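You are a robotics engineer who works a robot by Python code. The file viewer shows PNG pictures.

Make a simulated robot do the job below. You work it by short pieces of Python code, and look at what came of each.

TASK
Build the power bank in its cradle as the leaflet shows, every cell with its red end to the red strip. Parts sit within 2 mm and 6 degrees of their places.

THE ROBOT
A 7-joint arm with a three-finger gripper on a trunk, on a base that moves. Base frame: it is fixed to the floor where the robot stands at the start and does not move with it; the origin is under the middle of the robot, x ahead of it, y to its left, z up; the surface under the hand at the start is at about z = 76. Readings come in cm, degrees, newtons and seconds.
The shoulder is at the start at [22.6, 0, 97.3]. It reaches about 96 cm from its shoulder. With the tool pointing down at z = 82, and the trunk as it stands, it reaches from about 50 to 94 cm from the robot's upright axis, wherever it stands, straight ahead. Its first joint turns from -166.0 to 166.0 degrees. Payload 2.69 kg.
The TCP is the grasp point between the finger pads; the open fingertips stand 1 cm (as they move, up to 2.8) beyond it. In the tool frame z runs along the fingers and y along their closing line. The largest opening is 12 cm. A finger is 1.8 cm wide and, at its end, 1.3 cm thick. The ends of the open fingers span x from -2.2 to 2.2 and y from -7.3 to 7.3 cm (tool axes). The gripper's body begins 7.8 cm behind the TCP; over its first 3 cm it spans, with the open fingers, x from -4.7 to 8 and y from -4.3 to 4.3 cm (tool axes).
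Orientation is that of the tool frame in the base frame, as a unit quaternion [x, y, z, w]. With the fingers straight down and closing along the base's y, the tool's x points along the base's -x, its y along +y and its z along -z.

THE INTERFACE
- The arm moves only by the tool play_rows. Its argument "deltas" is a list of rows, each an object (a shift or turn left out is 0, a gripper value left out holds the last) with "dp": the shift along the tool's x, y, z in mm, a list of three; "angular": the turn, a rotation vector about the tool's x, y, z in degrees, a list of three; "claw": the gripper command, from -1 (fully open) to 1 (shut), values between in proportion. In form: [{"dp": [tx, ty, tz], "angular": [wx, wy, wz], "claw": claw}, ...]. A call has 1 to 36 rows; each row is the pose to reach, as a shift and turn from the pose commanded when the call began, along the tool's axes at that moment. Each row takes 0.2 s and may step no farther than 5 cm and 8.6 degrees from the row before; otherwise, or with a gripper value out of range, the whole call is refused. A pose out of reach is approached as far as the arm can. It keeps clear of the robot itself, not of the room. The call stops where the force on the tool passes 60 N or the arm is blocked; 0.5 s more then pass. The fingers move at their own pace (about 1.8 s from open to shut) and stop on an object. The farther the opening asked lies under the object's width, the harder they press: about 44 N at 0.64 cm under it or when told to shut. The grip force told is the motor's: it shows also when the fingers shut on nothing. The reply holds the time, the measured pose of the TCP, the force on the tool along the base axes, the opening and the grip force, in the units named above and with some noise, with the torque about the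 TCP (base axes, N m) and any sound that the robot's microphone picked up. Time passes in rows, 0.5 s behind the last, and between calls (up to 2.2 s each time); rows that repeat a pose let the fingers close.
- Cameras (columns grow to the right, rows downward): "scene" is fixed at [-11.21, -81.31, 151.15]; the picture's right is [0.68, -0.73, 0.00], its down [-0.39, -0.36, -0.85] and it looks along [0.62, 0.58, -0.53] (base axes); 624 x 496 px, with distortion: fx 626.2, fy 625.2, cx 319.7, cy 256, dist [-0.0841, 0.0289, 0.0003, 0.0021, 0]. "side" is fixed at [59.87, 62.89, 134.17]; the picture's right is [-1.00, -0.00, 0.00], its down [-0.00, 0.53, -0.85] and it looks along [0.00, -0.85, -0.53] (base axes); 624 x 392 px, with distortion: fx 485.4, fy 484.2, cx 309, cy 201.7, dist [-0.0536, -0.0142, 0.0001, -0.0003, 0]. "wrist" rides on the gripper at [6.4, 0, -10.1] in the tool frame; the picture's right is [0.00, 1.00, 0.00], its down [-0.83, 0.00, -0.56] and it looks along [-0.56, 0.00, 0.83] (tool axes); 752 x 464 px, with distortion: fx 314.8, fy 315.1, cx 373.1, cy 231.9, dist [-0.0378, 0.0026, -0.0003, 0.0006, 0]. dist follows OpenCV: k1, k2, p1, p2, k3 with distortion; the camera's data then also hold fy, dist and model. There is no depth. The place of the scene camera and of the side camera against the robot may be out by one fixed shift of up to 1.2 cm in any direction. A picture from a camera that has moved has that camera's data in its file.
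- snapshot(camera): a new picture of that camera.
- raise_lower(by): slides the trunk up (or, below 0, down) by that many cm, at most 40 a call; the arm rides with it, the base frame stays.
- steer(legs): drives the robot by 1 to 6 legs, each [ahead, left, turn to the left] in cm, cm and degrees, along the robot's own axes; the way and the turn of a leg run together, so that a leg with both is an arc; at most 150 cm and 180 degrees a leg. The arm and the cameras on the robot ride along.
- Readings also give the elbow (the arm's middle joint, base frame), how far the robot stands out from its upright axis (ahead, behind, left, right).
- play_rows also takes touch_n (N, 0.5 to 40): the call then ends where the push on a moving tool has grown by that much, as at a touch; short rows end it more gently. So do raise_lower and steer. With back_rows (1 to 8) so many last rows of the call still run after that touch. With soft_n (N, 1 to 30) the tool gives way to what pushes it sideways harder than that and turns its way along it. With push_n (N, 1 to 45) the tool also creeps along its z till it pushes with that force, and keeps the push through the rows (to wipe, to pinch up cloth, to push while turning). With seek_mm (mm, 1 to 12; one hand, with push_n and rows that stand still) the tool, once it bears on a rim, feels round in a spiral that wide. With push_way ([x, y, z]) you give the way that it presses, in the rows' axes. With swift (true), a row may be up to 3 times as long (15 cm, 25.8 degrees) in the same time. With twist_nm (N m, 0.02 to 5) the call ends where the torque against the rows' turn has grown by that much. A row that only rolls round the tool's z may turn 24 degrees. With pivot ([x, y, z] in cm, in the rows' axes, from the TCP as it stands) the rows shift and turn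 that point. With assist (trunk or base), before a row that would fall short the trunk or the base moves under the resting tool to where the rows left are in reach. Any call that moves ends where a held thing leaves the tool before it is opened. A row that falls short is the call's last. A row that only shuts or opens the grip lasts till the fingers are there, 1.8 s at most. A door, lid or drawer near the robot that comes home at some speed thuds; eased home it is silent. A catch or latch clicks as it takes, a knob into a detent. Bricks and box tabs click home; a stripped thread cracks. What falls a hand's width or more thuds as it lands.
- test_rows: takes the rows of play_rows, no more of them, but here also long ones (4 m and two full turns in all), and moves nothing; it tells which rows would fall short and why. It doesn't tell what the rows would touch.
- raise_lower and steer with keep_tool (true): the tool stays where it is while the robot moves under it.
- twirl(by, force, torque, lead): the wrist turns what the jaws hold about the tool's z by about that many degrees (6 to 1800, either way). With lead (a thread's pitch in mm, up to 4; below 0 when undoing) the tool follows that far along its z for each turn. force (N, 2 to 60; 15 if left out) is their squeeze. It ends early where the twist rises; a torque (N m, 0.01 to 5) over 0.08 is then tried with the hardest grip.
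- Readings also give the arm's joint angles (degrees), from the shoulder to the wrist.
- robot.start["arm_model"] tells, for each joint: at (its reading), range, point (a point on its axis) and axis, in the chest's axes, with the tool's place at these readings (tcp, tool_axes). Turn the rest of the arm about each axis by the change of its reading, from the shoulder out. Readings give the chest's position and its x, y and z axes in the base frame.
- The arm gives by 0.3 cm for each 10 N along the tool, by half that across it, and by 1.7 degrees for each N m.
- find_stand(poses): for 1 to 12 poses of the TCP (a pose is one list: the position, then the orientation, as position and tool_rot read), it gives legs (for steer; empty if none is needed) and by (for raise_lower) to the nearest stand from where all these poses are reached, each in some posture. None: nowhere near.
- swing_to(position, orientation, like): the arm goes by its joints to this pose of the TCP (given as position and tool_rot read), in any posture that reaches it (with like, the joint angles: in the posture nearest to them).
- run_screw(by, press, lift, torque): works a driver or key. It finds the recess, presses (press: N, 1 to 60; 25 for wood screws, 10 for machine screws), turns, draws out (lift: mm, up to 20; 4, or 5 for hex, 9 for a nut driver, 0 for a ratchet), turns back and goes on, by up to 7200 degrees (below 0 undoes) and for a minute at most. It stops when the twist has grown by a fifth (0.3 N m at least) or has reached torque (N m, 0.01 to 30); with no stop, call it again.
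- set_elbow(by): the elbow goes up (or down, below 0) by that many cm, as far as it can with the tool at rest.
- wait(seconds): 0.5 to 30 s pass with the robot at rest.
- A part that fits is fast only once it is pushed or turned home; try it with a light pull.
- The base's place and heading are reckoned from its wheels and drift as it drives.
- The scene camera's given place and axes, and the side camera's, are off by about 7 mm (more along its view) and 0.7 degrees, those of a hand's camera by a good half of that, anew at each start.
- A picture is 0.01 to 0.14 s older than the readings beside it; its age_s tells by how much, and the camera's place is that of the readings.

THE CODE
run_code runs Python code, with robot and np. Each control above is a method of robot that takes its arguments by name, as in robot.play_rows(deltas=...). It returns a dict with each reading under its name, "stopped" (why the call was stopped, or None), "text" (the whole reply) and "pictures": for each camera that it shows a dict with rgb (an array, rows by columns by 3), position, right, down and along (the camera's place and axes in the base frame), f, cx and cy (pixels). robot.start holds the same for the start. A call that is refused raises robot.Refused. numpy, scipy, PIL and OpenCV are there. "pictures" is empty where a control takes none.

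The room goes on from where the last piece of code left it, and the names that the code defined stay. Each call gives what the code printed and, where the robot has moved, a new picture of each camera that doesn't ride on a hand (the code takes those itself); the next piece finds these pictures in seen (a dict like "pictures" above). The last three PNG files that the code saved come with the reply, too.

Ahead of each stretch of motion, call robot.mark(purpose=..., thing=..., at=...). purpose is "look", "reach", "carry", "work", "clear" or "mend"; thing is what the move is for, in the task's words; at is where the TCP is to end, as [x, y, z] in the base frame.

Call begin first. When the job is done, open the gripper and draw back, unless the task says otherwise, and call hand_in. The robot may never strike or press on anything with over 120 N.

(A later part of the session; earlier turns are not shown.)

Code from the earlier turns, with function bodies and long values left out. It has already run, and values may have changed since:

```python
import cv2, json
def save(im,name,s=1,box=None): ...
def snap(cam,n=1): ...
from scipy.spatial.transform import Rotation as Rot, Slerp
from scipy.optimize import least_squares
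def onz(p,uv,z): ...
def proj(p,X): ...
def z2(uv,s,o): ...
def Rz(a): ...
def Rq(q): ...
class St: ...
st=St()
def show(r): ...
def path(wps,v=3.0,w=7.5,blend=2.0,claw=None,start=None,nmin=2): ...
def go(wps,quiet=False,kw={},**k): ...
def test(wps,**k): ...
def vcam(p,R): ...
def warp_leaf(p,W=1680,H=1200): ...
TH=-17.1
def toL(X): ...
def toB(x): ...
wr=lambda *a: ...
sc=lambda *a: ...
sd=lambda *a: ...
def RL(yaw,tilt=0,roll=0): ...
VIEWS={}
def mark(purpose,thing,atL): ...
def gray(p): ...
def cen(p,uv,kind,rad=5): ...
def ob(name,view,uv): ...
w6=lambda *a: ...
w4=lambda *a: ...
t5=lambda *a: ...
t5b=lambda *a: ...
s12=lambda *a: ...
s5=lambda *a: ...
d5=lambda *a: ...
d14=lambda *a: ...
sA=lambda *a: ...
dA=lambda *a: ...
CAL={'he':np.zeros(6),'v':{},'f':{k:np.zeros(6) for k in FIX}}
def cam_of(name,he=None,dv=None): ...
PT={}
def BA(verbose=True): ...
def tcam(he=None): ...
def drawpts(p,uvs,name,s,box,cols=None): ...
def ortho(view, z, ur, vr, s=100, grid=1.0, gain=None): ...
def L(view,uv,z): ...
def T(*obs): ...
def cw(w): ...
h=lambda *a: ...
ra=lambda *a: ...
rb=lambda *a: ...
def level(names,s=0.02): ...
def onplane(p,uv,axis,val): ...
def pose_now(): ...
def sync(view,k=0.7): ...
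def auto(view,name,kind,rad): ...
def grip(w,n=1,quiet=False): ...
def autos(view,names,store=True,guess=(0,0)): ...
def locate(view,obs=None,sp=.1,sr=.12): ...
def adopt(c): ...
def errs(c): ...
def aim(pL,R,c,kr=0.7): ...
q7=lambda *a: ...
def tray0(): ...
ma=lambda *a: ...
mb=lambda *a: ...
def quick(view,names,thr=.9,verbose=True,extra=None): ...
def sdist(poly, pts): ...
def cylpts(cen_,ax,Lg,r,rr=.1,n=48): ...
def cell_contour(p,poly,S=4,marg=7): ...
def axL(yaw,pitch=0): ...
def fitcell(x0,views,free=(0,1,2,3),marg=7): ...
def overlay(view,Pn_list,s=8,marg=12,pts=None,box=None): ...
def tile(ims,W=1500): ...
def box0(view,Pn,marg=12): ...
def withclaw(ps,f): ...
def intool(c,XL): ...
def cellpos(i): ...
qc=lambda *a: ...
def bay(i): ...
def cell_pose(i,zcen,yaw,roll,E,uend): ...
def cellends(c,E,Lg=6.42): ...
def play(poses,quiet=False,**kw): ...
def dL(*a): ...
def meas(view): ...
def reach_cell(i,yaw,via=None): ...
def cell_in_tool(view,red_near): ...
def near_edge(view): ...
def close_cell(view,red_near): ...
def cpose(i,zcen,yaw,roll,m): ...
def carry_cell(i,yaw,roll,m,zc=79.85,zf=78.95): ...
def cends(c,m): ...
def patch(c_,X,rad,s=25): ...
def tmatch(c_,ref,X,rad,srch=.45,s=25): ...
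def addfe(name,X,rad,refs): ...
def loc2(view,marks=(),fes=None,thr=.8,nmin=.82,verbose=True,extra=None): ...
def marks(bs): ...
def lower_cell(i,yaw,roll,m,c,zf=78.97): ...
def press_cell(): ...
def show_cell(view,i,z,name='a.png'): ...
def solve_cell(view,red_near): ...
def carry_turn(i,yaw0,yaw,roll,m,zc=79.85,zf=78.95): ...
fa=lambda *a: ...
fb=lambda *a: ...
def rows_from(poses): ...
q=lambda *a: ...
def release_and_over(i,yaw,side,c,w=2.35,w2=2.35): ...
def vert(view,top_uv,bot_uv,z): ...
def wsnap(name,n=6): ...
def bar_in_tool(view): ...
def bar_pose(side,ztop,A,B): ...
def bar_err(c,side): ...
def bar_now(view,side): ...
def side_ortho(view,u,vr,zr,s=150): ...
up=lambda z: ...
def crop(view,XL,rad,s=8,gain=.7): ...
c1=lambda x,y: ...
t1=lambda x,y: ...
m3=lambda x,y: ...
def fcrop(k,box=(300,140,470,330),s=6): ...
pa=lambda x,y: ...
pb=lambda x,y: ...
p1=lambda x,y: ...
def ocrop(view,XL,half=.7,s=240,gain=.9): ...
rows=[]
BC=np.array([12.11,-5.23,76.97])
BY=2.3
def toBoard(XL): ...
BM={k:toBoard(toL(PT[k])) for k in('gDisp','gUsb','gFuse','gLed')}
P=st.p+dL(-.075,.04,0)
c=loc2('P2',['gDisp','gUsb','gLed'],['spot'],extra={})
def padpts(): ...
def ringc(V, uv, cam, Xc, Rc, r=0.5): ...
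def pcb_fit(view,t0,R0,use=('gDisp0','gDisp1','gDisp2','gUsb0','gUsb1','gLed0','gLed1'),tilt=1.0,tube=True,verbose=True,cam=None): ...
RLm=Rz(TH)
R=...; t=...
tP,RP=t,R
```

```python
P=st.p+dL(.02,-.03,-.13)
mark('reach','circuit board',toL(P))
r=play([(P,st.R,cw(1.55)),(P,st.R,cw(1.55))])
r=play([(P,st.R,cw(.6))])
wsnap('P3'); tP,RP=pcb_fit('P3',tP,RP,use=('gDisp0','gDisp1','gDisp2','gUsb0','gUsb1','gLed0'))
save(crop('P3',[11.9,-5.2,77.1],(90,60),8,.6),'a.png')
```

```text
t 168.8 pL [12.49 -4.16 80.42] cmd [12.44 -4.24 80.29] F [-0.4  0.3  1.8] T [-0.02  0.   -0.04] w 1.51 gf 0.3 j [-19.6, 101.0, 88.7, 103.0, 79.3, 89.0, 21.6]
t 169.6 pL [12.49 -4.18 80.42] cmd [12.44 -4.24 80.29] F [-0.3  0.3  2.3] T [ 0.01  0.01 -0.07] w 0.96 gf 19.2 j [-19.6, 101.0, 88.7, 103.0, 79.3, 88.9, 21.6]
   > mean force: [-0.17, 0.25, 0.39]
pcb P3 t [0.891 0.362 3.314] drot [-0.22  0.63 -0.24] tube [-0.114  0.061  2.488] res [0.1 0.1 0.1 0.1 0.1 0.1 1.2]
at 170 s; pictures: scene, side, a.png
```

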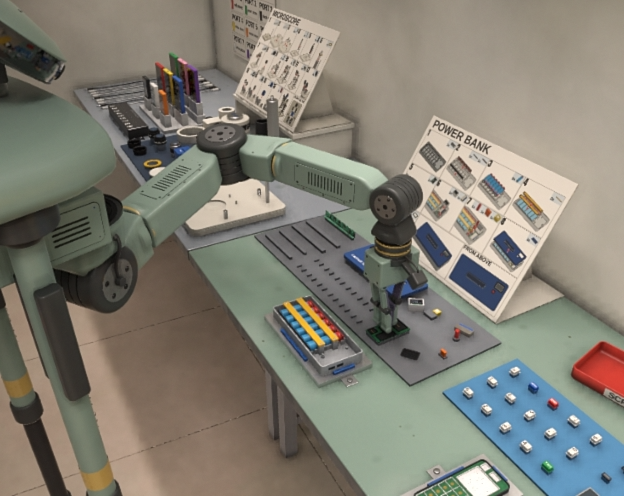

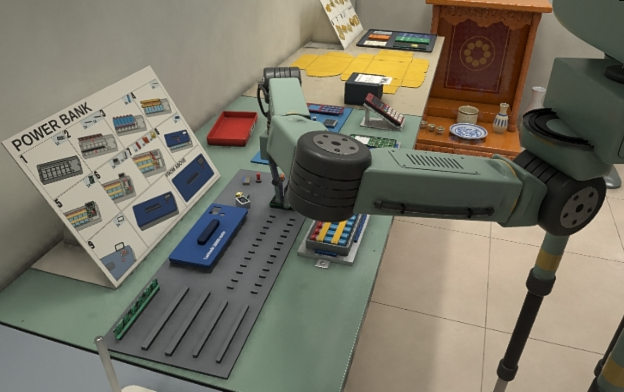

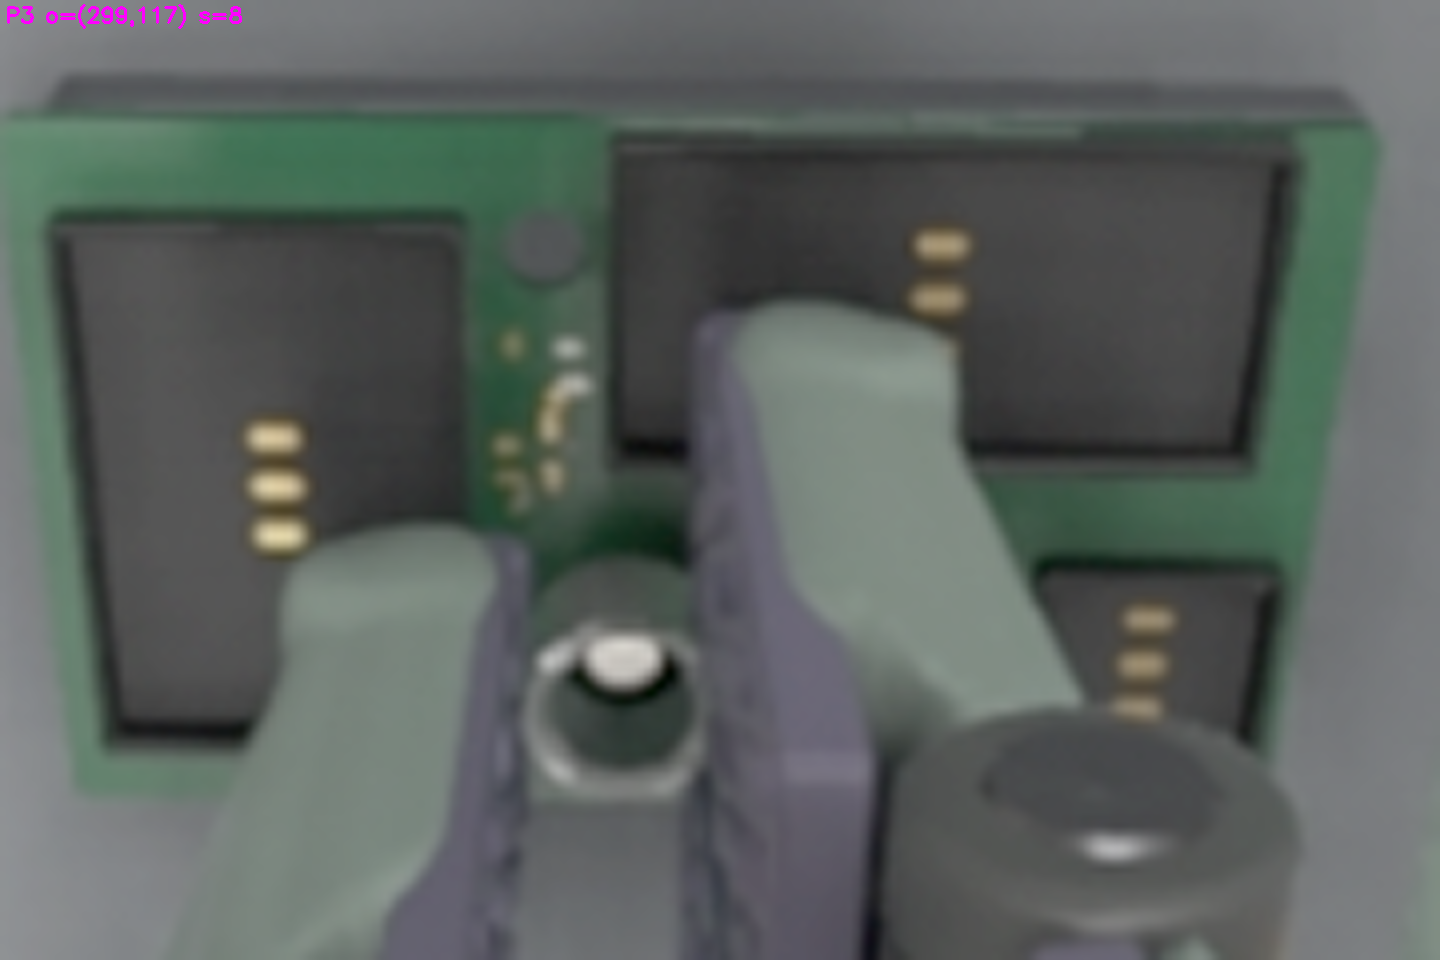

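```python
def pose_for(tO,RO,XL,RLo):
    """tool pose that puts an object (tO,RO in tool frame) at XL with local orientation RLo"""
    R=RLm@RLo@RO.T; return toB(XL)-R@tO,R
BAY=np.array([-.555,-7.632,77.38])
def flat(RO):  # keep only the yaw of an in-hand orientation
    a=np.arctan2(RO[1,0],RO[0,0]); return np.array([[np.cos(a),np.sin(a),0],[np.sin(a),-np.cos(a),0],[0,0,-1]])
print(RP.round(3),flat(RP).round(3))
Ph,Rh=pose_for(tP,flat(RP),[BAY[0],BAY[1]+.03,79.55],np.eye(3)); print(toL(Ph))
mark('carry','circuit board',toL(Ph)-[0,0,.6])
p0=st.p.copy()
ps=path([(p0+[0,0,1.2],st.R),(p0+dL(-1.5,-.3,3.5),st.R),(Ph+dL(1,0,1.0),Rh),(Ph,Rh)],v=1.8,blend=1.0)
r=play(ps)
wsnap('P4'); tP,RP=pcb_fit('P4',tP,RP,use=('gDisp0','gDisp1','gDisp2','gUsb0','gUsb1','gLed0','gLed1'))
save(VIEWS['P4']['rgb'],'w.png',2)
```

```text
[[-0.002 -1.    -0.013]
 [-1.     0.002 -0.004]
 [ 0.004  0.013 -1.   ]] [[-0.002 -1.     0.   ]
 [-1.     0.002  0.   ]
 [ 0.     0.    -1.   ]]
[-0.191 -6.711 82.864]
t 172.3 pL [-0.18 -6.66 83.07] cmd [-0.19 -6.71 82.86] F [-0.9  0.1 -0.5] T [-0.03  0.02  0.  ] w 0.96 gf 26.8 j [-23.1, 105.0, 82.3, 124.0, 73.2, 88.1, 5.5]
pcb P4 t [0.882 0.369 3.339] drot [-0.26  0.1  -0.05] tube [-0.125  0.064  2.516] res [0.2 0.1 0.1 0.1 0.1 0.1 0.1 1.1]
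at 172 s; pictures: scene, side, w.png
```

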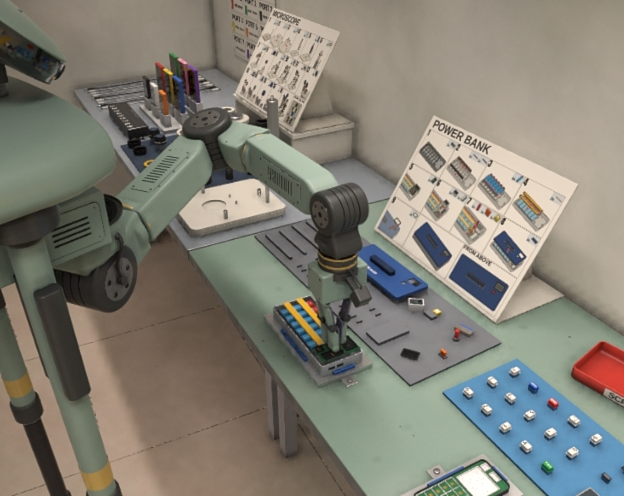

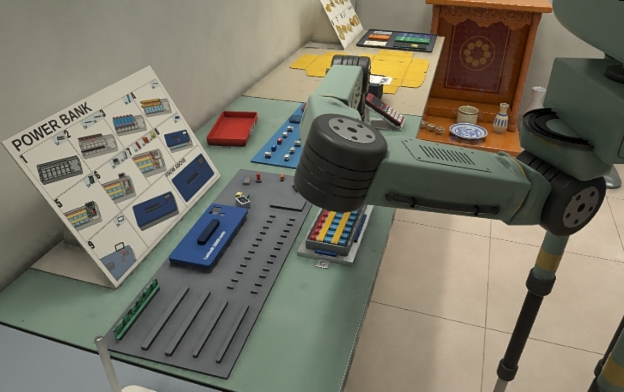

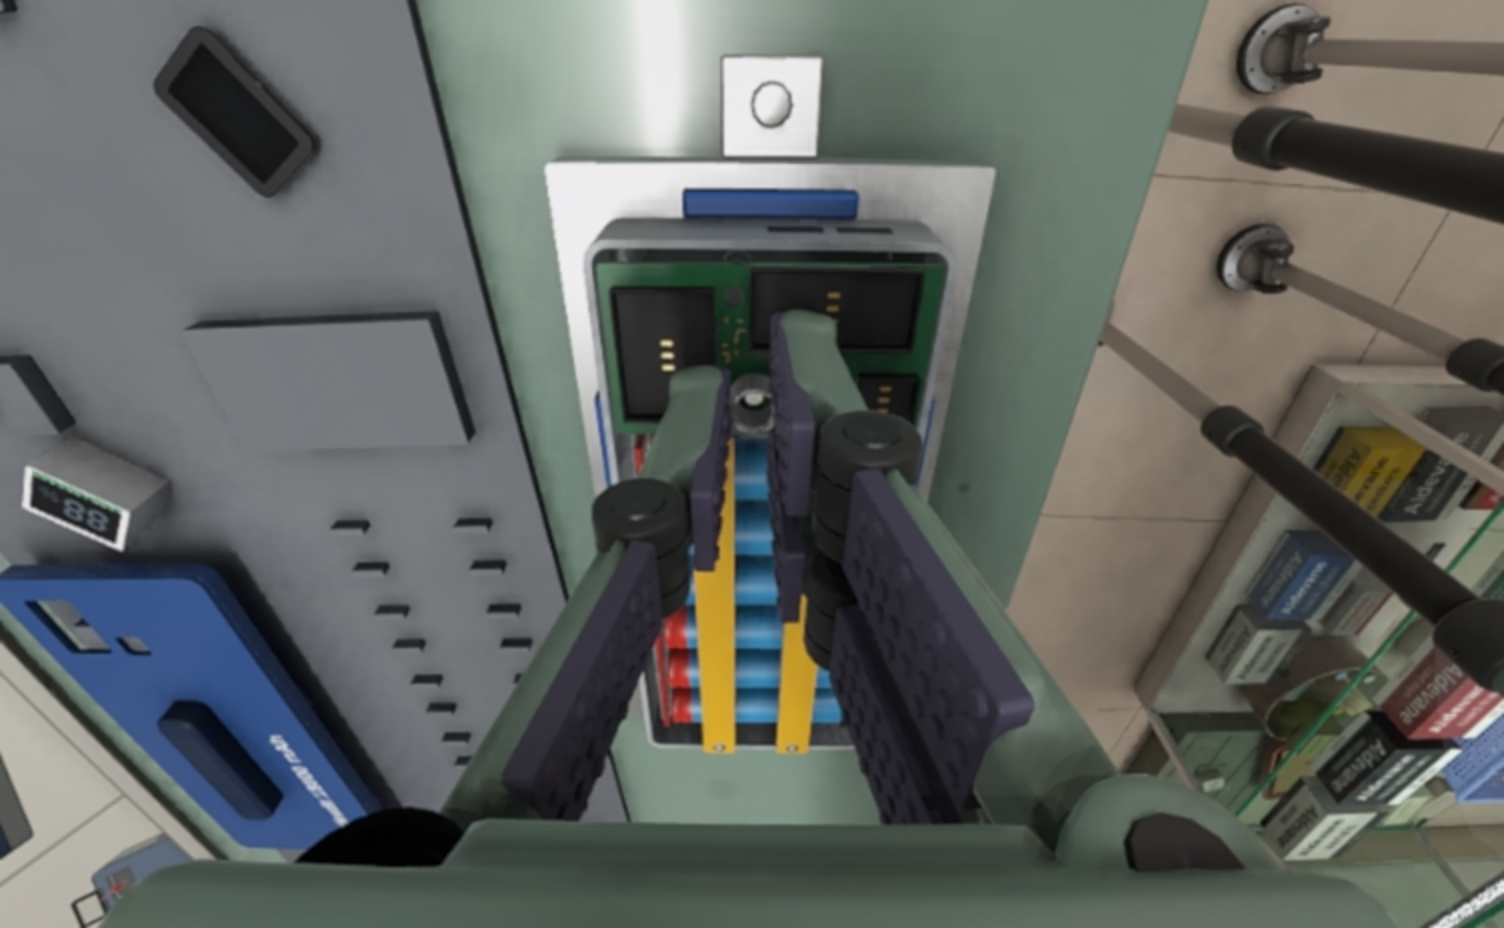

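```python
def edge_pts(V,cam,P0,P1,n,nrm,half=.18,pol=0,chan=None):
    """along the 3D line P0-P1 (local), find the strongest brightness step along nrm; returns model pts, image pts"""
    g=(V['rgb'].astype(np.float32).mean(2) if chan is None else chan); out=[]
    for s in np.linspace(0,1,n):
        X=np.array(P0)*(1-s)+np.array(P1)*s; d=np.cross(nrm,[0,0,1.]); ts=np.linspace(-half,half,41)
        prof=0
        for e in(-.08,0,.08):
            uv=proj(cam,toB(X+e*d+ts[:,None]*np.array(nrm))).astype(np.float32); prof=prof+cv2.remap(g,uv[None,:,0].copy(),uv[None,:,1].copy(),cv2.INTER_CUBIC)[0]/3
        gr=np.gradient(gaussian_filter1d(prof,2)); gr=np.abs(gr) if pol==0 else gr*pol; i=int(np.argmax(gr[3:-3]))+3
        w=np.clip(gr[max(i-5,0):i+6]-gr[i]*.5,0,None); tt=(ts[max(i-5,0):i+6]*w).sum()/(w.sum()+1e-9)
        out.append((X,tt,gr[i]))
    return out
from scipy.ndimage import gaussian_filter1d
def rimrep(view,z=78.9):
    cc=cam_of(view); V=VIEWS[view]; o={}
    for n,(a,b,nr,pol) in dict(endIn=([-3.8,-9.83,z],[2.6,-9.83,z],[0,1.,0],-1),farIn=([3.4,-9,z],[3.4,-6,z],[1.,0,0],1),nearIn=([-4.55,-9,z],[-4.55,-6,z],[1.,0,0],-1)).items():
        e=edge_pts(V,cc,a,b,7,nr,pol=pol); o[n]=np.array([X@nr+t for X,t,g in e]).round(2)
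    return o
for k in ('P1','M3','C7','F4','I6','C3'): print(k,rimrep(k))
V=VIEWS['P4']; g=cv2.cvtColor(V['rgb'],cv2.COLOR_RGB2GRAY).astype(np.float32)
def corner(V,uv,w=4):
    g=cv2.cvtColor(V['rgb'].astype(np.uint8),cv2.COLOR_RGB2GRAY).astype(np.float32)
    return cv2.cornerSubPix(g,np.array([[uv]],np.float32),(w,w),(-1,-1),(3,30,.01))[0,0].astype(float)
ex={'plate1':corner(V,z2((546,164),2,(0,0))),'plate4':corner(V,z2((995,168),2,(0,0))),'bolt-':z2((771.5,104),2,(0,0)),'pinFL':z2((719,748),2,(0,0)),'pinNL':z2((793,748),2,(0,0))}
c=loc2('P4',[],['spot','spot2'],extra=ex,thr=1.2)
for k,uv in ex.items(): print(k,(proj(c,PT[k])-uv).round(2),end='; ')
print(rimrep('P4'))
def pcb_err(c,t,R):
    return {k:(toL(c['tp']+c['tR']@(t+R@BM[h]))-toL(PT[k])*[1,1,0]).round(3) for h,k in(('h1','pinPCB'),('h2','pinPCB2'))}
print(pcb_err(c,tP,RP))
save(crop('P4',[-.57,-9.2,78.9],(120,85),6,.8),'a.png')
```

```text
P1 {'endIn': array([-9.83, -9.83, -9.92, -9.87, -9.87, -9.86, -9.86]), 'farIn': array([3.51, 3.51, 3.51, 3.51, 3.51, 3.51, 3.49]), 'nearIn': array([-4.55, -4.55, -4.55, -4.55, -4.55, -4.55, -4.63])}
M3 {'endIn': array([-9.86, -9.86, -9.86, -9.86, -9.86, -9.85, -9.85]), 'farIn': array([3.44, 3.44, 3.44, 3.44, 3.44, 3.44, 3.44]), 'nearIn': array([-4.51, -4.51, -4.51, -4.52, -4.53, -4.53, -4.53])}
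C7 {'endIn': array([-9.83, -9.83, -9.83, -9.83, -9.84, -9.83, -9.83]), 'farIn': array([3.4 , 3.4 , 3.39, 3.38, 3.36, 3.5 , 3.54]), 'nearIn': array([-4.55, -4.56, -4.57, -4.57, -4.57, -4.56, -4.56])}
F4 {'endIn': array([-9.78, -9.79, -9.78, -9.78, -9.78, -9.79, -9.78]), 'farIn': array([3.42, 3.42, 3.41, 3.42, 3.43, 3.43, 3.43]), 'nearIn': array([-4.51, -4.51, -4.51, -4.52, -4.51, -4.51, -4.52])}
I6 {'endIn': array([-9.79, -9.79, -9.79, -9.79, -9.79, -9.79, -9.79]), 'farIn': array([3.4 , 3.4 , 3.4 , 3.4 , 3.41, 3.41, 3.42]), 'nearIn': array([-4.51, -4.52, -4.52, -4.52, -4.52, -4.52, -4.52])}
C3 {'endIn': array([-9.85, -9.85, -9.84, -9.84, -9.84, -9.83, -9.84]), 'farIn': array([3.4 , 3.5 , 3.26, 3.34, 3.25, 3.4 , 3.4 ]), 'nearIn': array([-4.54, -4.54, -4.55, -4.56, -4.56, -4.56, -4.56])}
loc P4 spot2 plate1 plate4 bolt- pinFL pinNL | d [ 0.    0.08 -0.02] max 0.8 rel [ 0.393 -8.72  82.84 ] err [ 0.01 -0.06 -0.02] rot [0.23 0.15 0.16]
plate1 [0.37 0.34]; plate4 [0.4  0.21]; bolt- [-0.8  -0.54]; pinFL [-0.04 -0.4 ]; pinNL [-0.19 -0.04]; {'endIn': array([-9.85, -9.86, -9.86, -9.86, -9.86, -9.86, -9.87]), 'farIn': array([3.38, 3.38, 3.39, 3.38, 3.38, 3.38, 3.39]), 'nearIn': array([-4.54, -4.53, -4.55, -4.54, -4.53, -4.54, -4.53])}
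{'pinPCB': array([-0.013, -0.007, 79.499]), 'pinPCB2': array([-0.015, -0.017, 79.505])}
at 172 s; pictures: a.png
```

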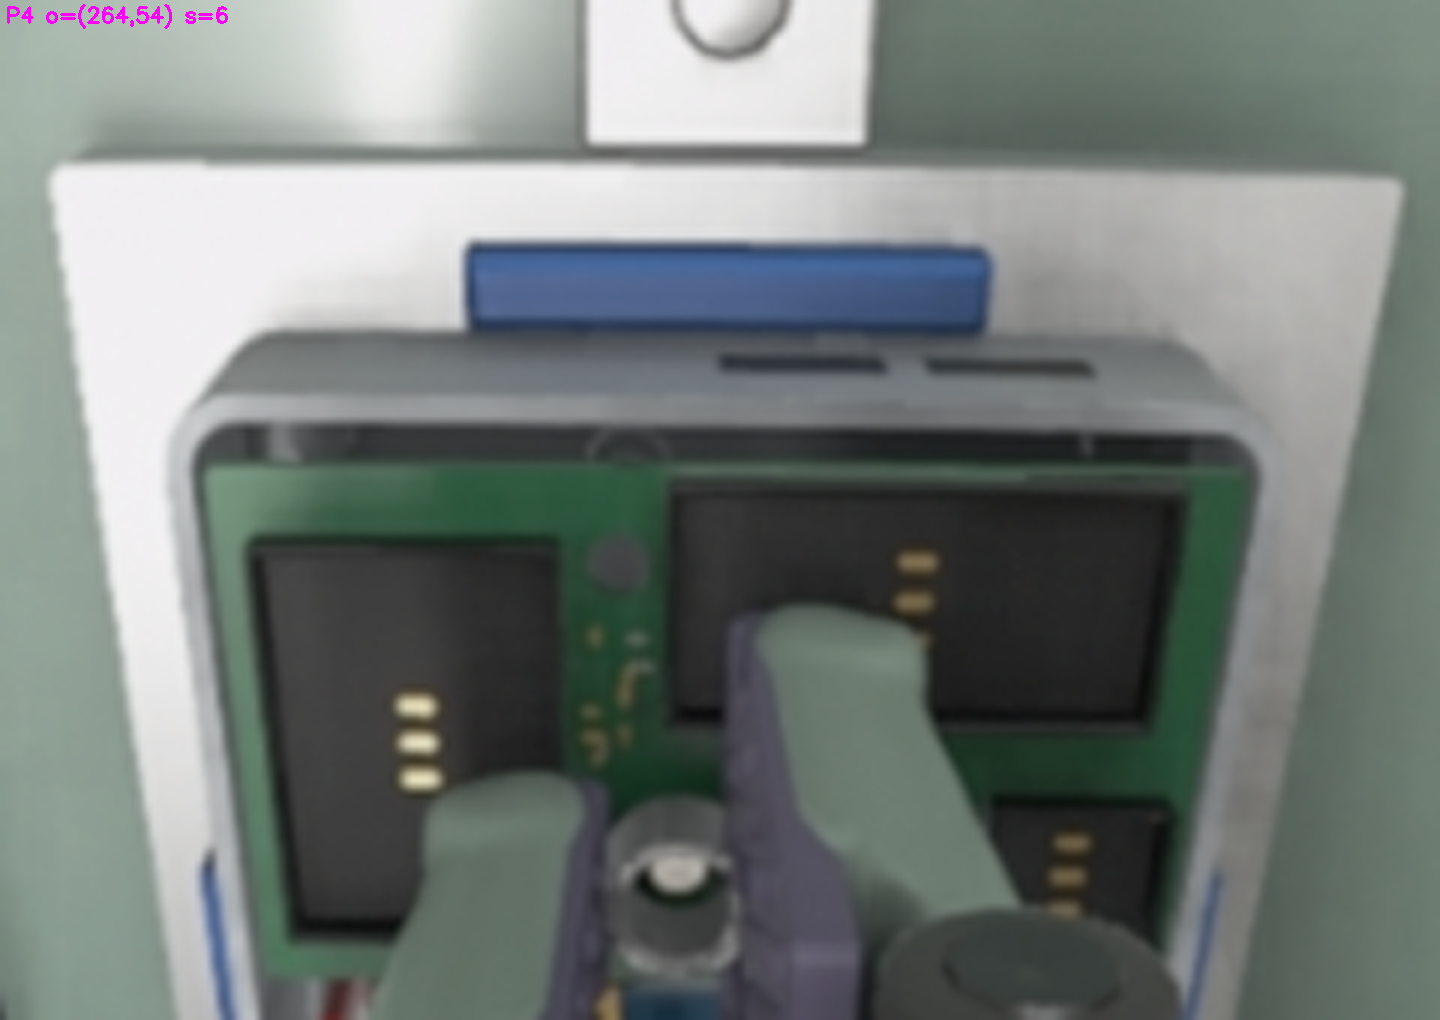

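```python
P=st.p+dL(.01,-.01,0); P[2]=82.2
mark('carry','circuit board',toL(P))
r=play(path([(P,st.R)],v=.3),touch_n=4)
def locbay(view,prev):
    V=VIEWS[view]; CAL['v'][view]=np.zeros(6); cc=cam_of(view); ex={}
    for k,(X,rad,ref) in BAYFE.items():
        uv,s_=tmatch(cc,cam_of(ref),X,rad,.45)
        if s_>.8: ex[k]=uv
    return loc2(view,[],['spot2'],extra=ex,thr=.8)
# features of the cradle as seen in P4, put on the map with that picture's fix (rim-corrected)
c4=cam_of('P4'); BAYFE={}
for k,uv,z,rad in (('q1',ex['plate1'],76.64,.5),('q4',ex['plate4'],76.64,.5),('qb',z2((771.5,104),2,(0,0)),76.08,.7),('qs1',z2((468,245),6,(264,54)),77.1,.4),('qs2',z2((990,250),6,(264,54)),77.1,.4),('qF',z2((719,748),2,(0,0)),79.1,.45),('qN',z2((793,748),2,(0,0)),79.1,.45)):
    PT[k]=onz(c4,uv,z); BAYFE[k]=(PT[k],rad,'P4')
wsnap('P5'); tP,RP=pcb_fit('P5',tP,RP,use=('gDisp0','gDisp1','gDisp2','gUsb0','gUsb1','gLed0','gLed1'))
c=locbay('P5','P4'); print(rimrep('P5')); print(pcb_err(c,tP,RP))
save(crop('P5',[-.57,-9.2,78.9],(120,85),6,.8),'a.png')
```

```text
t 173.4 pL [-0.29 -6.69 82.42] cmd [-0.18 -6.72 82.2 ] F [ 0.5 -0.5 -0.2] T [ 0.01 -0.03 -0.03] w 0.96 gf 27.0 j [-23.0, 104.6, 83.1, 124.3, 74.0, 87.6, 5.3]
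pcb P5 t [0.885 0.368 3.333] drot [-0.02  0.08  0.01] tube [-0.123  0.062  2.512] res [0.1 0.1 0.1 0.2 0.1 0.1 0.  0.9]
loc P5 spot2 q1 q4 qb qs1 qs2 qF qN | d [ 0.01  0.07 -0.15] max 0.3 rel [ 0.377 -8.733 82.192] err [-0.01 -0.06 -0.01] rot [0.24 0.14 0.14]
{'endIn': array([-9.87, -9.87, -9.87, -9.86, -9.85, -9.85, -9.85]), 'farIn': array([3.38, 3.38, 3.37, 3.38, 3.38, 3.38, 3.37]), 'nearIn': array([-4.54, -4.55, -4.54, -4.55, -4.55, -4.54, -4.56])}
{'pinPCB': array([-0.027, -0.021, 78.856]), 'pinPCB2': array([-0.03 , -0.033, 78.865])}
at 173 s; pictures: scene, side, a.png
```

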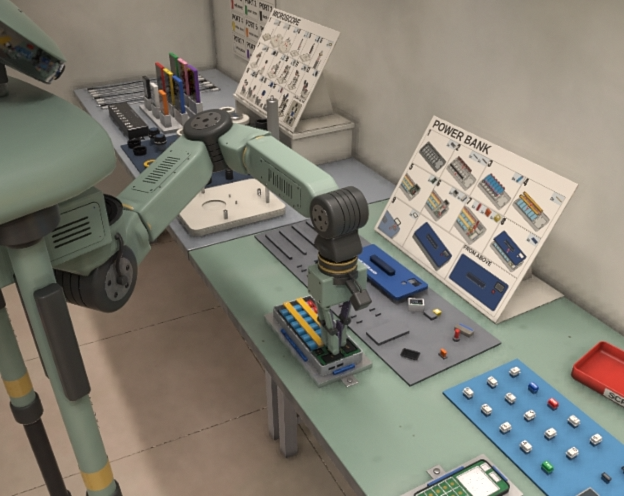

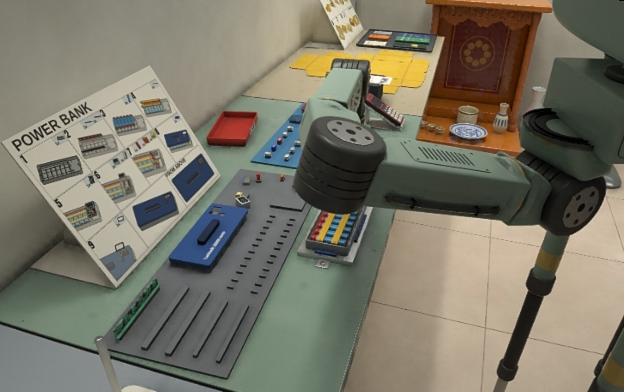

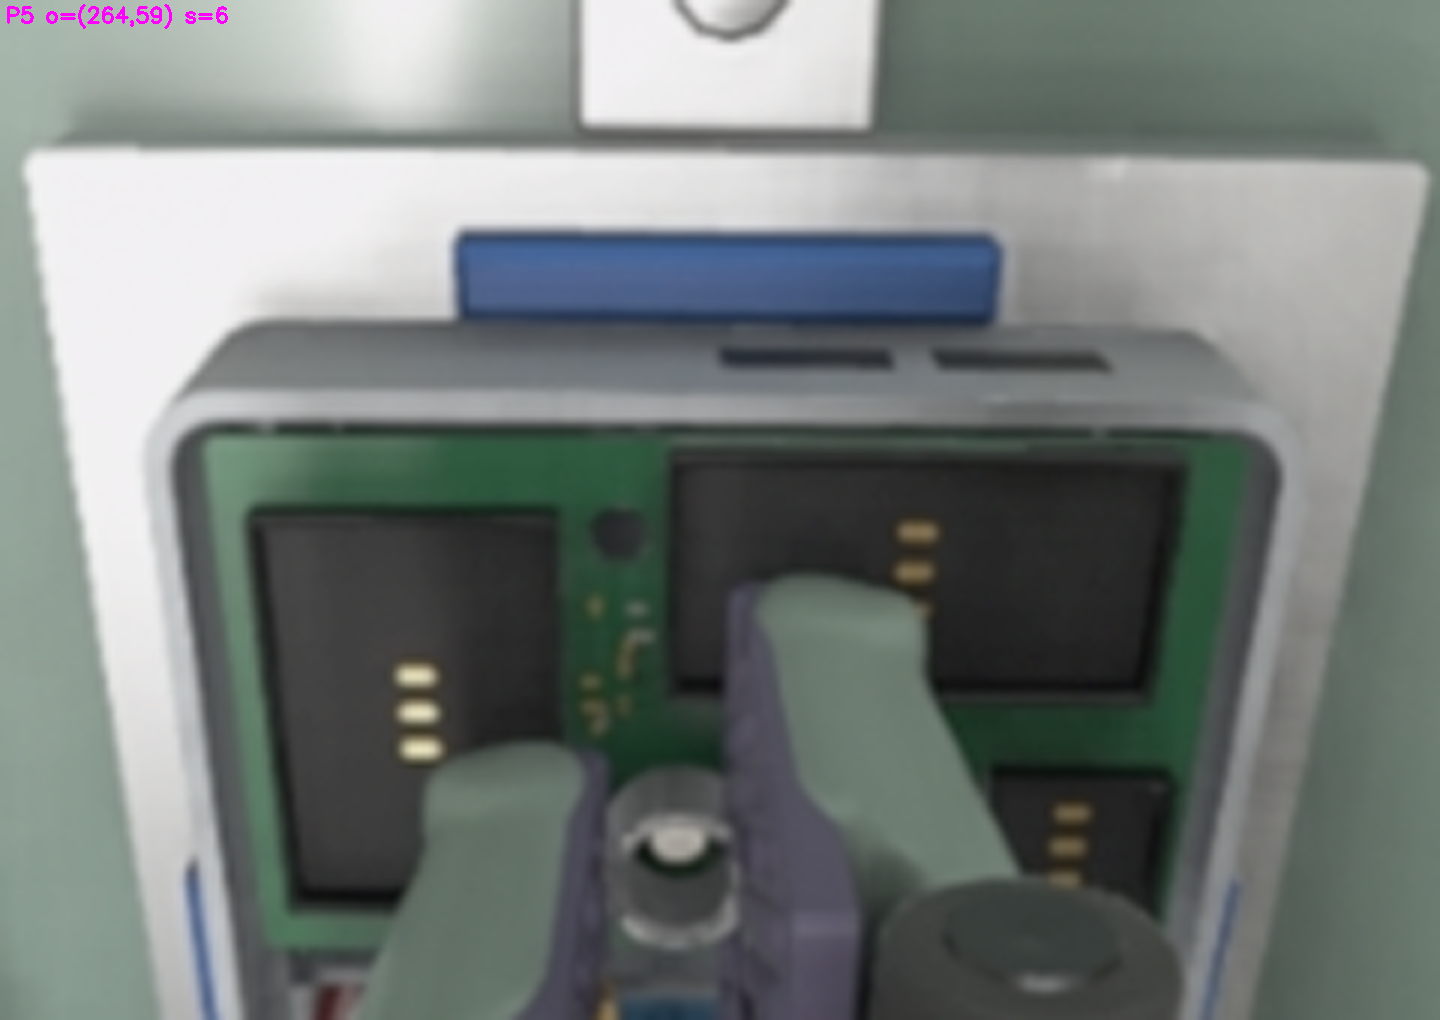

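```python
mark('clear','circuit board',toL(st.p))
r=play([(st.p,st.R,cw(1.7))])
wsnap('P6'); c=locbay('P6','P4')
def pcb_world(view,use,XL=BAY,tube=True,tilt=3):
    cc=cam_of(view); t,R=pcb_fit(view,intool(cc,XL),cc['tR'].T@RLm,use=use,tilt=tilt,tube=tube)
    XL=toL(cc['tp']+cc['tR']@t); Rl=RLm.T@cc['tR']@R
    print('   board centre',XL.round(3),'rot',Rot.from_matrix(Rl).as_rotvec(degrees=True).round(2)); return XL,Rl
pcb_world('P6',('gDisp0','gDisp1','gDisp2','gUsb0','gUsb1','gUsb2','gLed0','gLed1'))
save(crop('P6',[-.57,-9.2,78.9],(120,85),6,.8),'a.png')
```

```text
t 174.0 pL [-0.29 -6.69 82.41] cmd [-0.18 -6.72 82.2 ] F [-0.2 -0.5  0.6] T [0.   0.   0.05] w 1.69 gf 0.0 j [-23.0, 104.6, 83.1, 124.3, 74.0, 87.6, 5.3]
   > mean force: [-0.38, -0.15, -0.26]
loc P6 q1 q4 qb qs1 qs2 qF qN | d [ 0.01  0.07 -0.15] max 0.2 rel [ 0.372 -8.737 82.179] err [-0.02 -0.07 -0.02] rot [0.24 0.13 0.14]
pcb P6 t [0.601 0.307 4.579] drot [-0.72  7.87  1.09] tube [-0.495 -0.022  3.89 ] res [0.2 0.1 0.1 0.  5.8 1.7 2.6 0.7 1. ]
   board centre [-0.514 -7.369 77.598] rot [-7.88  0.73 -1.07]
at 174 s; pictures: scene, side, a.png
```

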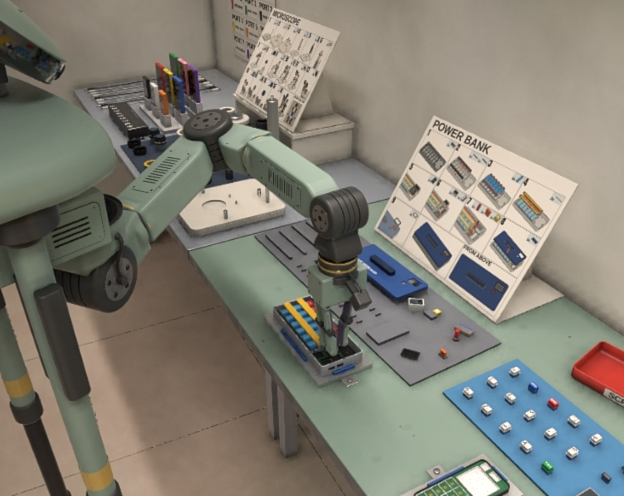

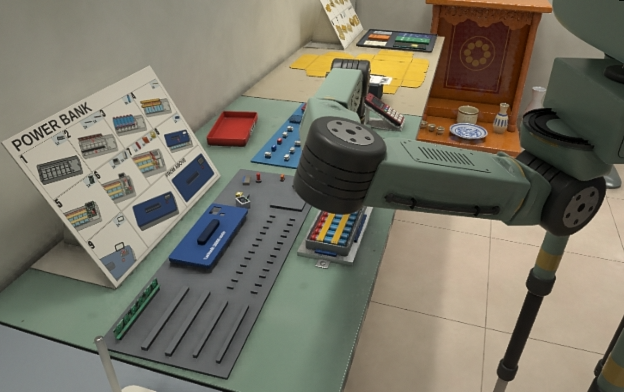

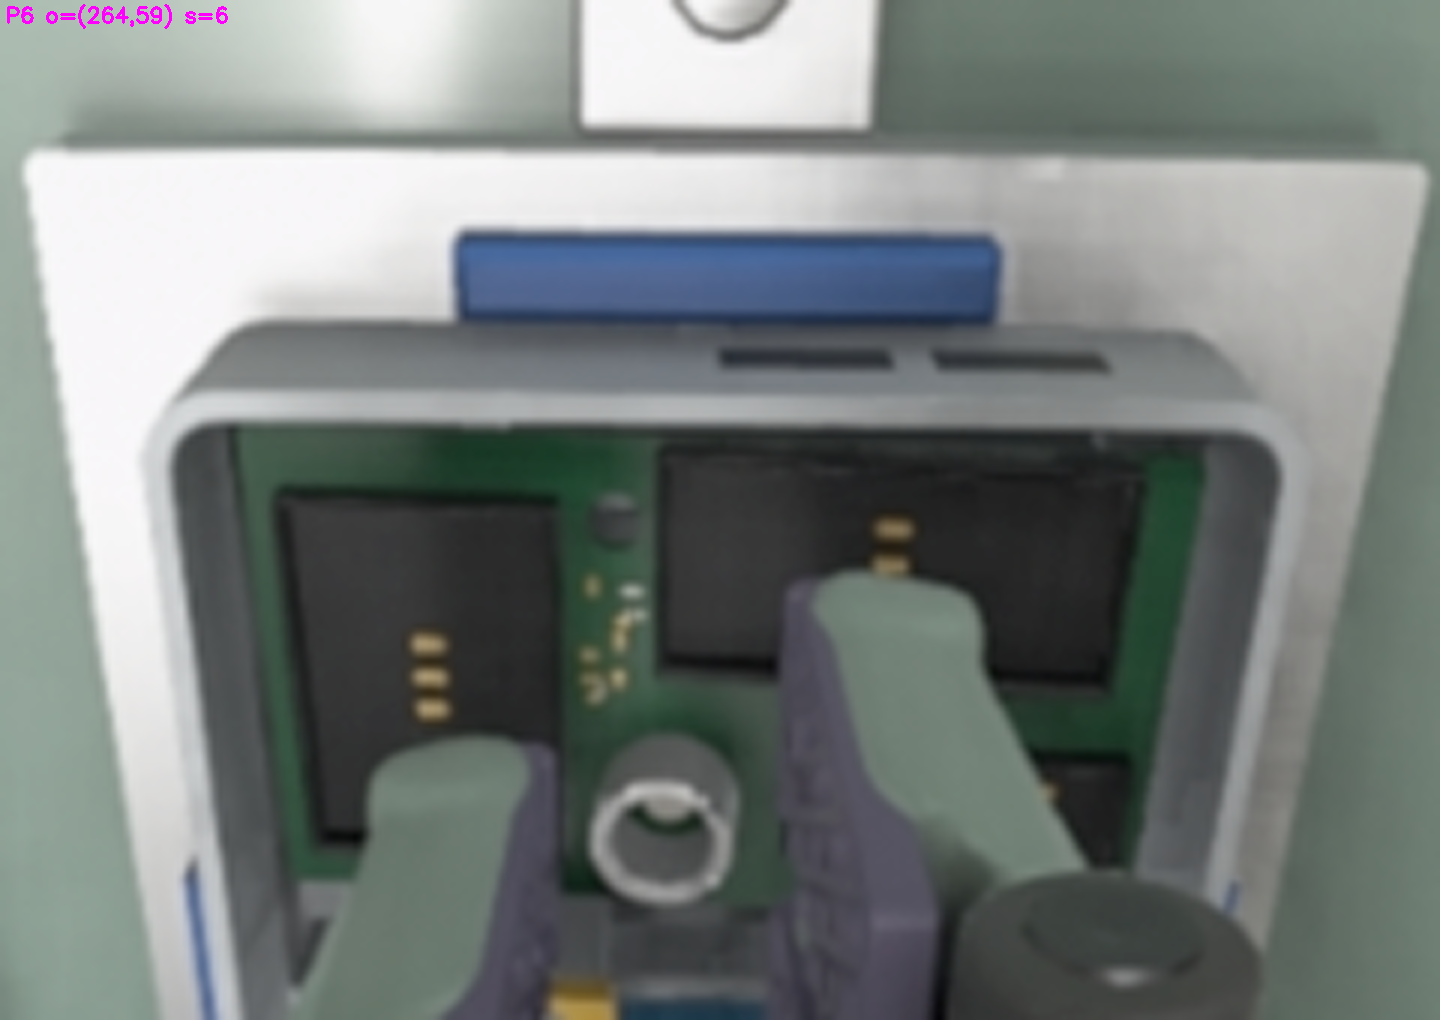

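```python
def cam_in(t,R,tc=None):
    tc=tcam() if tc is None else tc; cb=dict(tc); cb['position']=R.T@(tc['position']-t)
    for a in('right','down','along'): cb[a]=R.T@tc[a]
    return cb
cc=cam_of('P2'); t2,R2=pcb_fit('P2',intool(cc,BC),cc['tR'].T@RLm@Rz(BY),use=('gDisp0','gDisp1','gDisp2','gUsb0','gUsb1','gLed0','gLed1'),tilt=.2)
cb=cam_in(t2,R2); q=lambda x,y:z2((x,y),8,(298,113))
for n,uv,z in (('dFR',q(60,222),.33),('dNR',q(476,226),.33),('dFL',q(112,762),.33),('uFR',q(621,137),.33),('uNR',q(1317,143),.33),('uFL',q(617,482),.33),('uNL',q(1268,485),.33),('lNR',q(1300,578),.33)):
    BM[n]=onplane(cb,uv,2,z); print(n,BM[n].round(2))
BM.update(cNR=np.array([-3.68,-2.11,0]),cFR=np.array([3.68,-2.11,0]),cFL=np.array([3.68,2.11,0]),cNL=np.array([-3.68,2.11,0]))
def pcb_pnp(view,obs,sig=None):
    cc=cam_of(view); M=dict(BM,**padpts()); X=np.array([M[k] for k in obs]); U=np.array(list(obs.values())); S_=np.array([.15 if k[0]=='g' else .45 for k in obs])[:,None]
    f=lambda p:((proj(cc,toB(p[:3]+X@Rot.from_rotvec(p[3:],degrees=True).as_matrix().T))-U)/S_).ravel()
    s=least_squares(f,np.r_[BAY,0,0,0],loss='soft_l1',f_scale=2); p=s.x; sd=np.sqrt(np.diag(np.linalg.inv(s.jac.T@s.jac))); R=Rot.from_rotvec(p[3:],degrees=True).as_matrix()
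    print('centre',p[:3].round(3),'rot',p[3:].round(2),'sd',sd.round(2)); print(' res',{k:float(a) for k,a in zip(obs,np.abs(f(p).reshape(-1,2)*S_).max(1).round(1))})
    for h,k in(('h1','pinPCB'),('h2','pinPCB2')): print(' ',h,(p[:3]+R@BM[h]-toL(PT[k])*[1,1,0]).round(3))
    for k in('cNR','cFR','cFL','cNL','tube'): print(' ',k,(p[:3]+R@BM[k]).round(2),end='')
    print(); return p[:3],R
q=lambda x,y:z2((x,y),6,(264,59))
o6={k:VIEWS['P6']['pobs'][k] for k in('gDisp0','gDisp1','gDisp2','gUsb0')}
o6.update(h2=q(615,520),tube=q(662,842),dFR=q(275,491),dNR=q(560,500),dFL=q(315,850),uFR=q(658,448),uNR=q(1146,470),uNL=q(1112,702),uFL=q(658,682),cNR=q(1206,455),cFL=q(300,878),lNR=q(1135,760))
Xb,Rb=pcb_pnp('P6',o6)
save(overlay('P6',[toB(Xb+np.array([BM[k] for k in('cNR','cFR','cFL','cNL')])@Rb.T)],s=8,box=(285,115,490,240),pts=[proj(cam_of('P6'),toB(Xb+Rb@BM[k])) for k in BM]),'a.png')
S2=snap('scene',10); save(S2['rgb'][320:385,300:375],'b.png',14)
```

```text
pcb P2 t [1.03  0.378 3.368] drot [ 0.19 -0.03  0.26] tube [0.035 0.075 2.531] res [0.3 0.2 0.1 0.1 0.3 0.5 5.4 0.7]
dFR [ 3.35 -1.62  0.33]
dNR [ 1.16 -1.62  0.33]
dFL [3.39 1.64 0.33]
uFR [ 0.41 -2.1   0.33]
uNR [-3.18 -2.12  0.33]
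uFL [ 0.4  -0.19  0.33]
uNL [-3.22 -0.23  0.33]
lNR [-3.49  0.33  0.33]
centre [-0.52  -7.388 77.735] rot [-4.08  4.43 -0.35] sd [0.   0.01 0.03 0.64 0.49 0.18]
 res {'gDisp0': 0.1, 'gDisp1': 0.0, 'gDisp2': 0.1, 'gUsb0': 0.1, 'h2': 0.1, 'tube': 0.2, 'dFR': 0.6, 'dNR': 1.0, 'dFL': 0.7, 'uFR': 0.2, 'uNR': 0.4, 'uNL': 0.3, 'uFL': 0.5, 'cNR': 0.4, 'cFL': 1.2, 'lNR': 0.7}
  h1 [ 0.037  0.26  77.741]
  h2 [ 0.007  0.227 77.777]
  cNR [-4.2  -9.46 78.17]  cFR [ 3.14 -9.53 77.6 ]  cFL [ 3.16 -5.32 77.3 ]  cNL [-4.18 -5.25 77.87]  tube [-0.15 -6.34 78.48]
at 174 s; pictures: a.png, b.png
```

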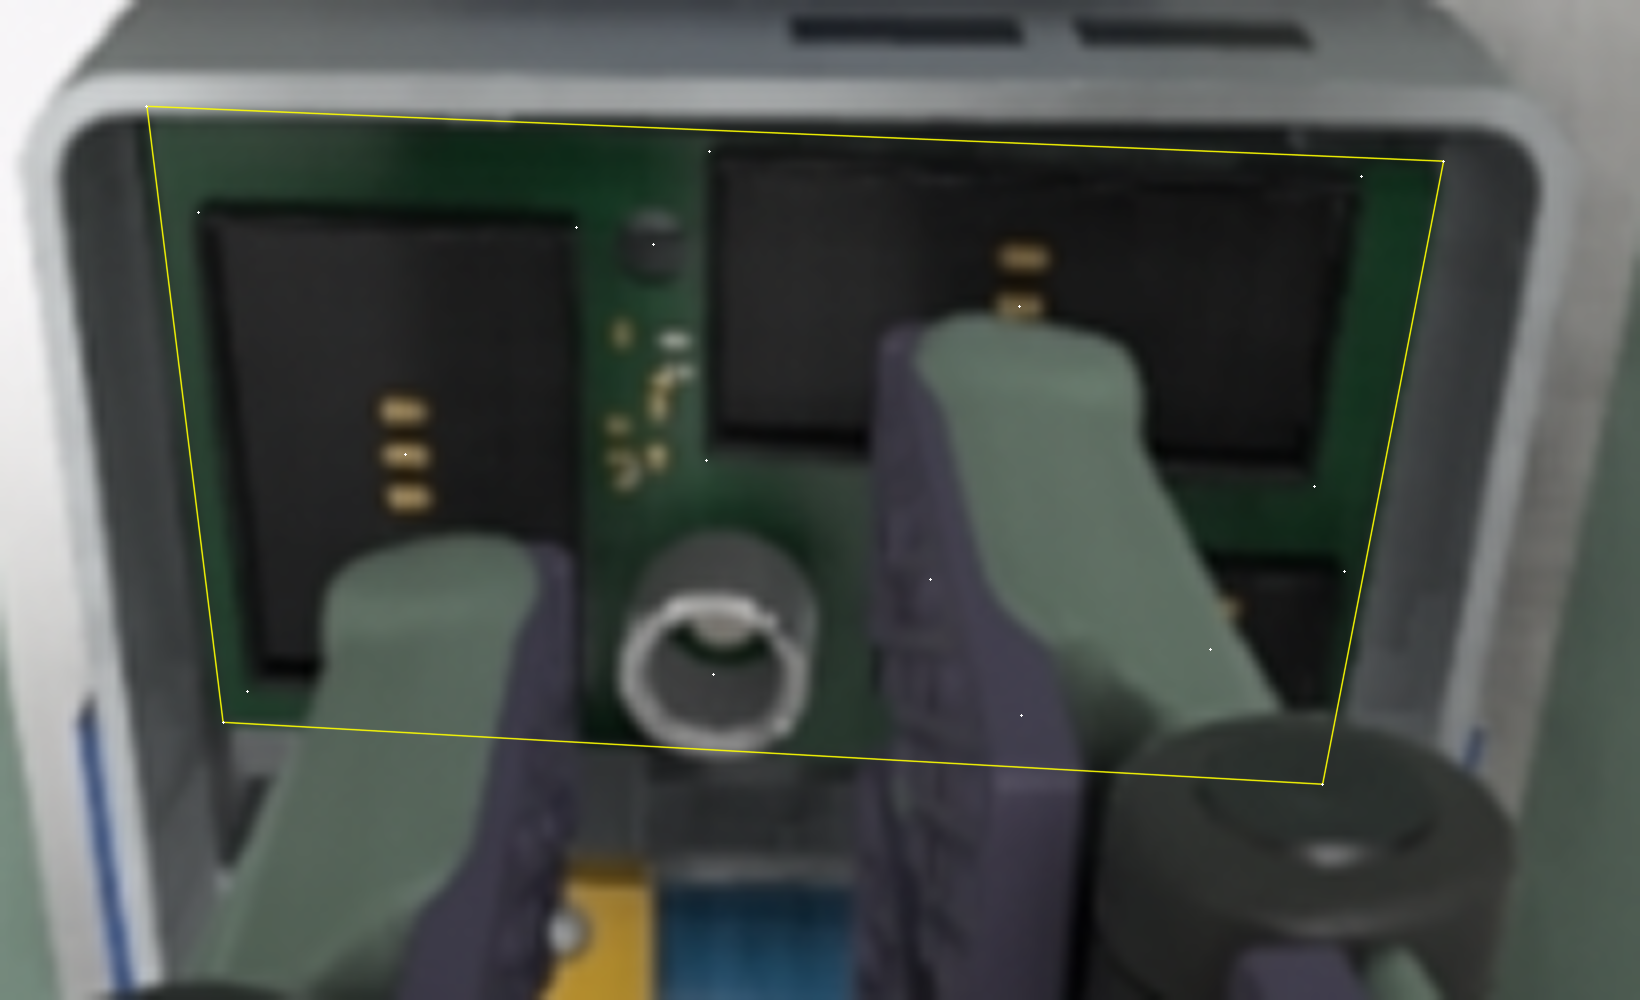

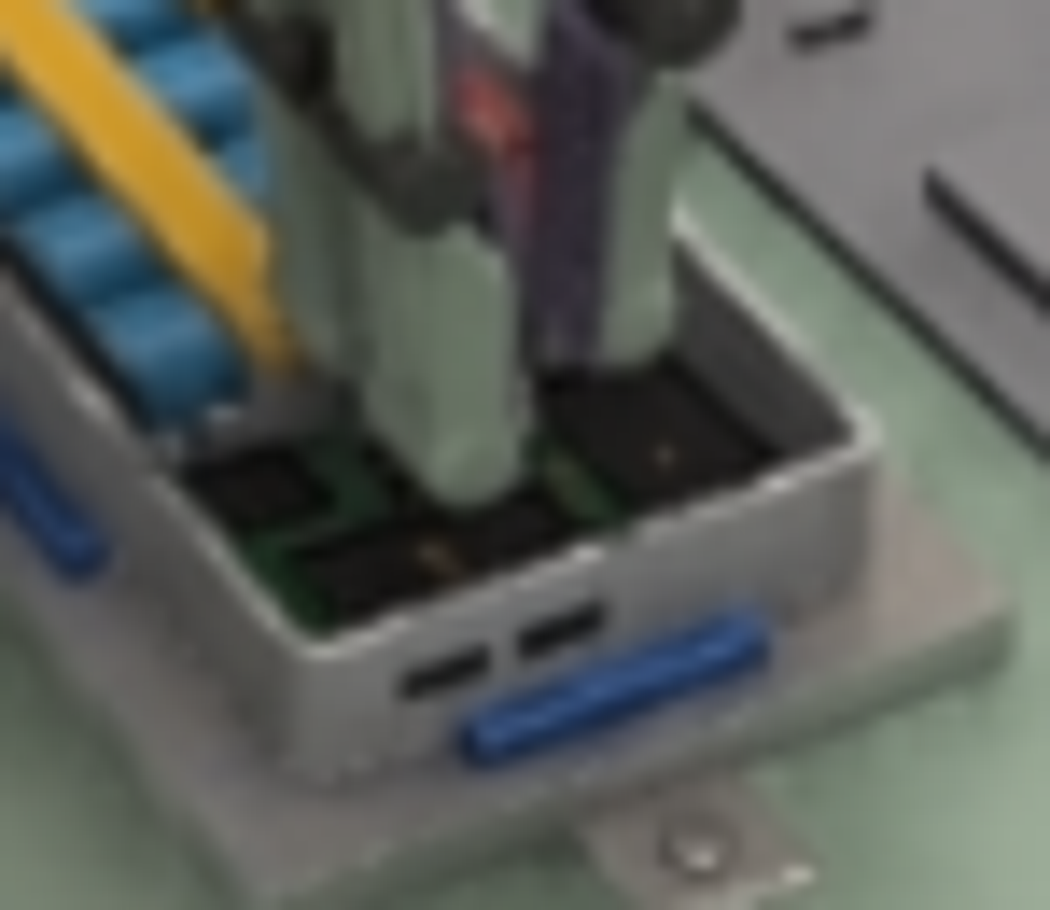

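```python
Rn=RL(155); Pn=toB([-.42,-6.97,81.62])
mark('mend','circuit board',toL(Pn))
ps=path([(toB([-.3,-6.85,82.4]),RL(125)),(toB([-.42,-6.97,82.25]),Rn),(Pn,Rn)],v=.5,blend=.2,claw=1.0)
r=play(ps)
wsnap('P7'); c=loc2('P7',[],['spot','spot2'],extra={}) if False else cam_of('P7')
print(toL(c['tp'])); save(VIEWS['P7']['rgb'],'w.png',2)
```

```text
t 179.0 pL [-0.33 -6.79 81.96] cmd [-0.42 -6.97 81.62] F [ 0.7 -0.6  4.3] T [ 0.05 -0.14 -0.03] w 0.0 gf 35.3 j [-23.2, 108.3, 85.1, 124.9, 72.5, 83.6, -149.5]
[-0.227 -6.64  81.949]
at 179 s; pictures: scene, side, w.png
```

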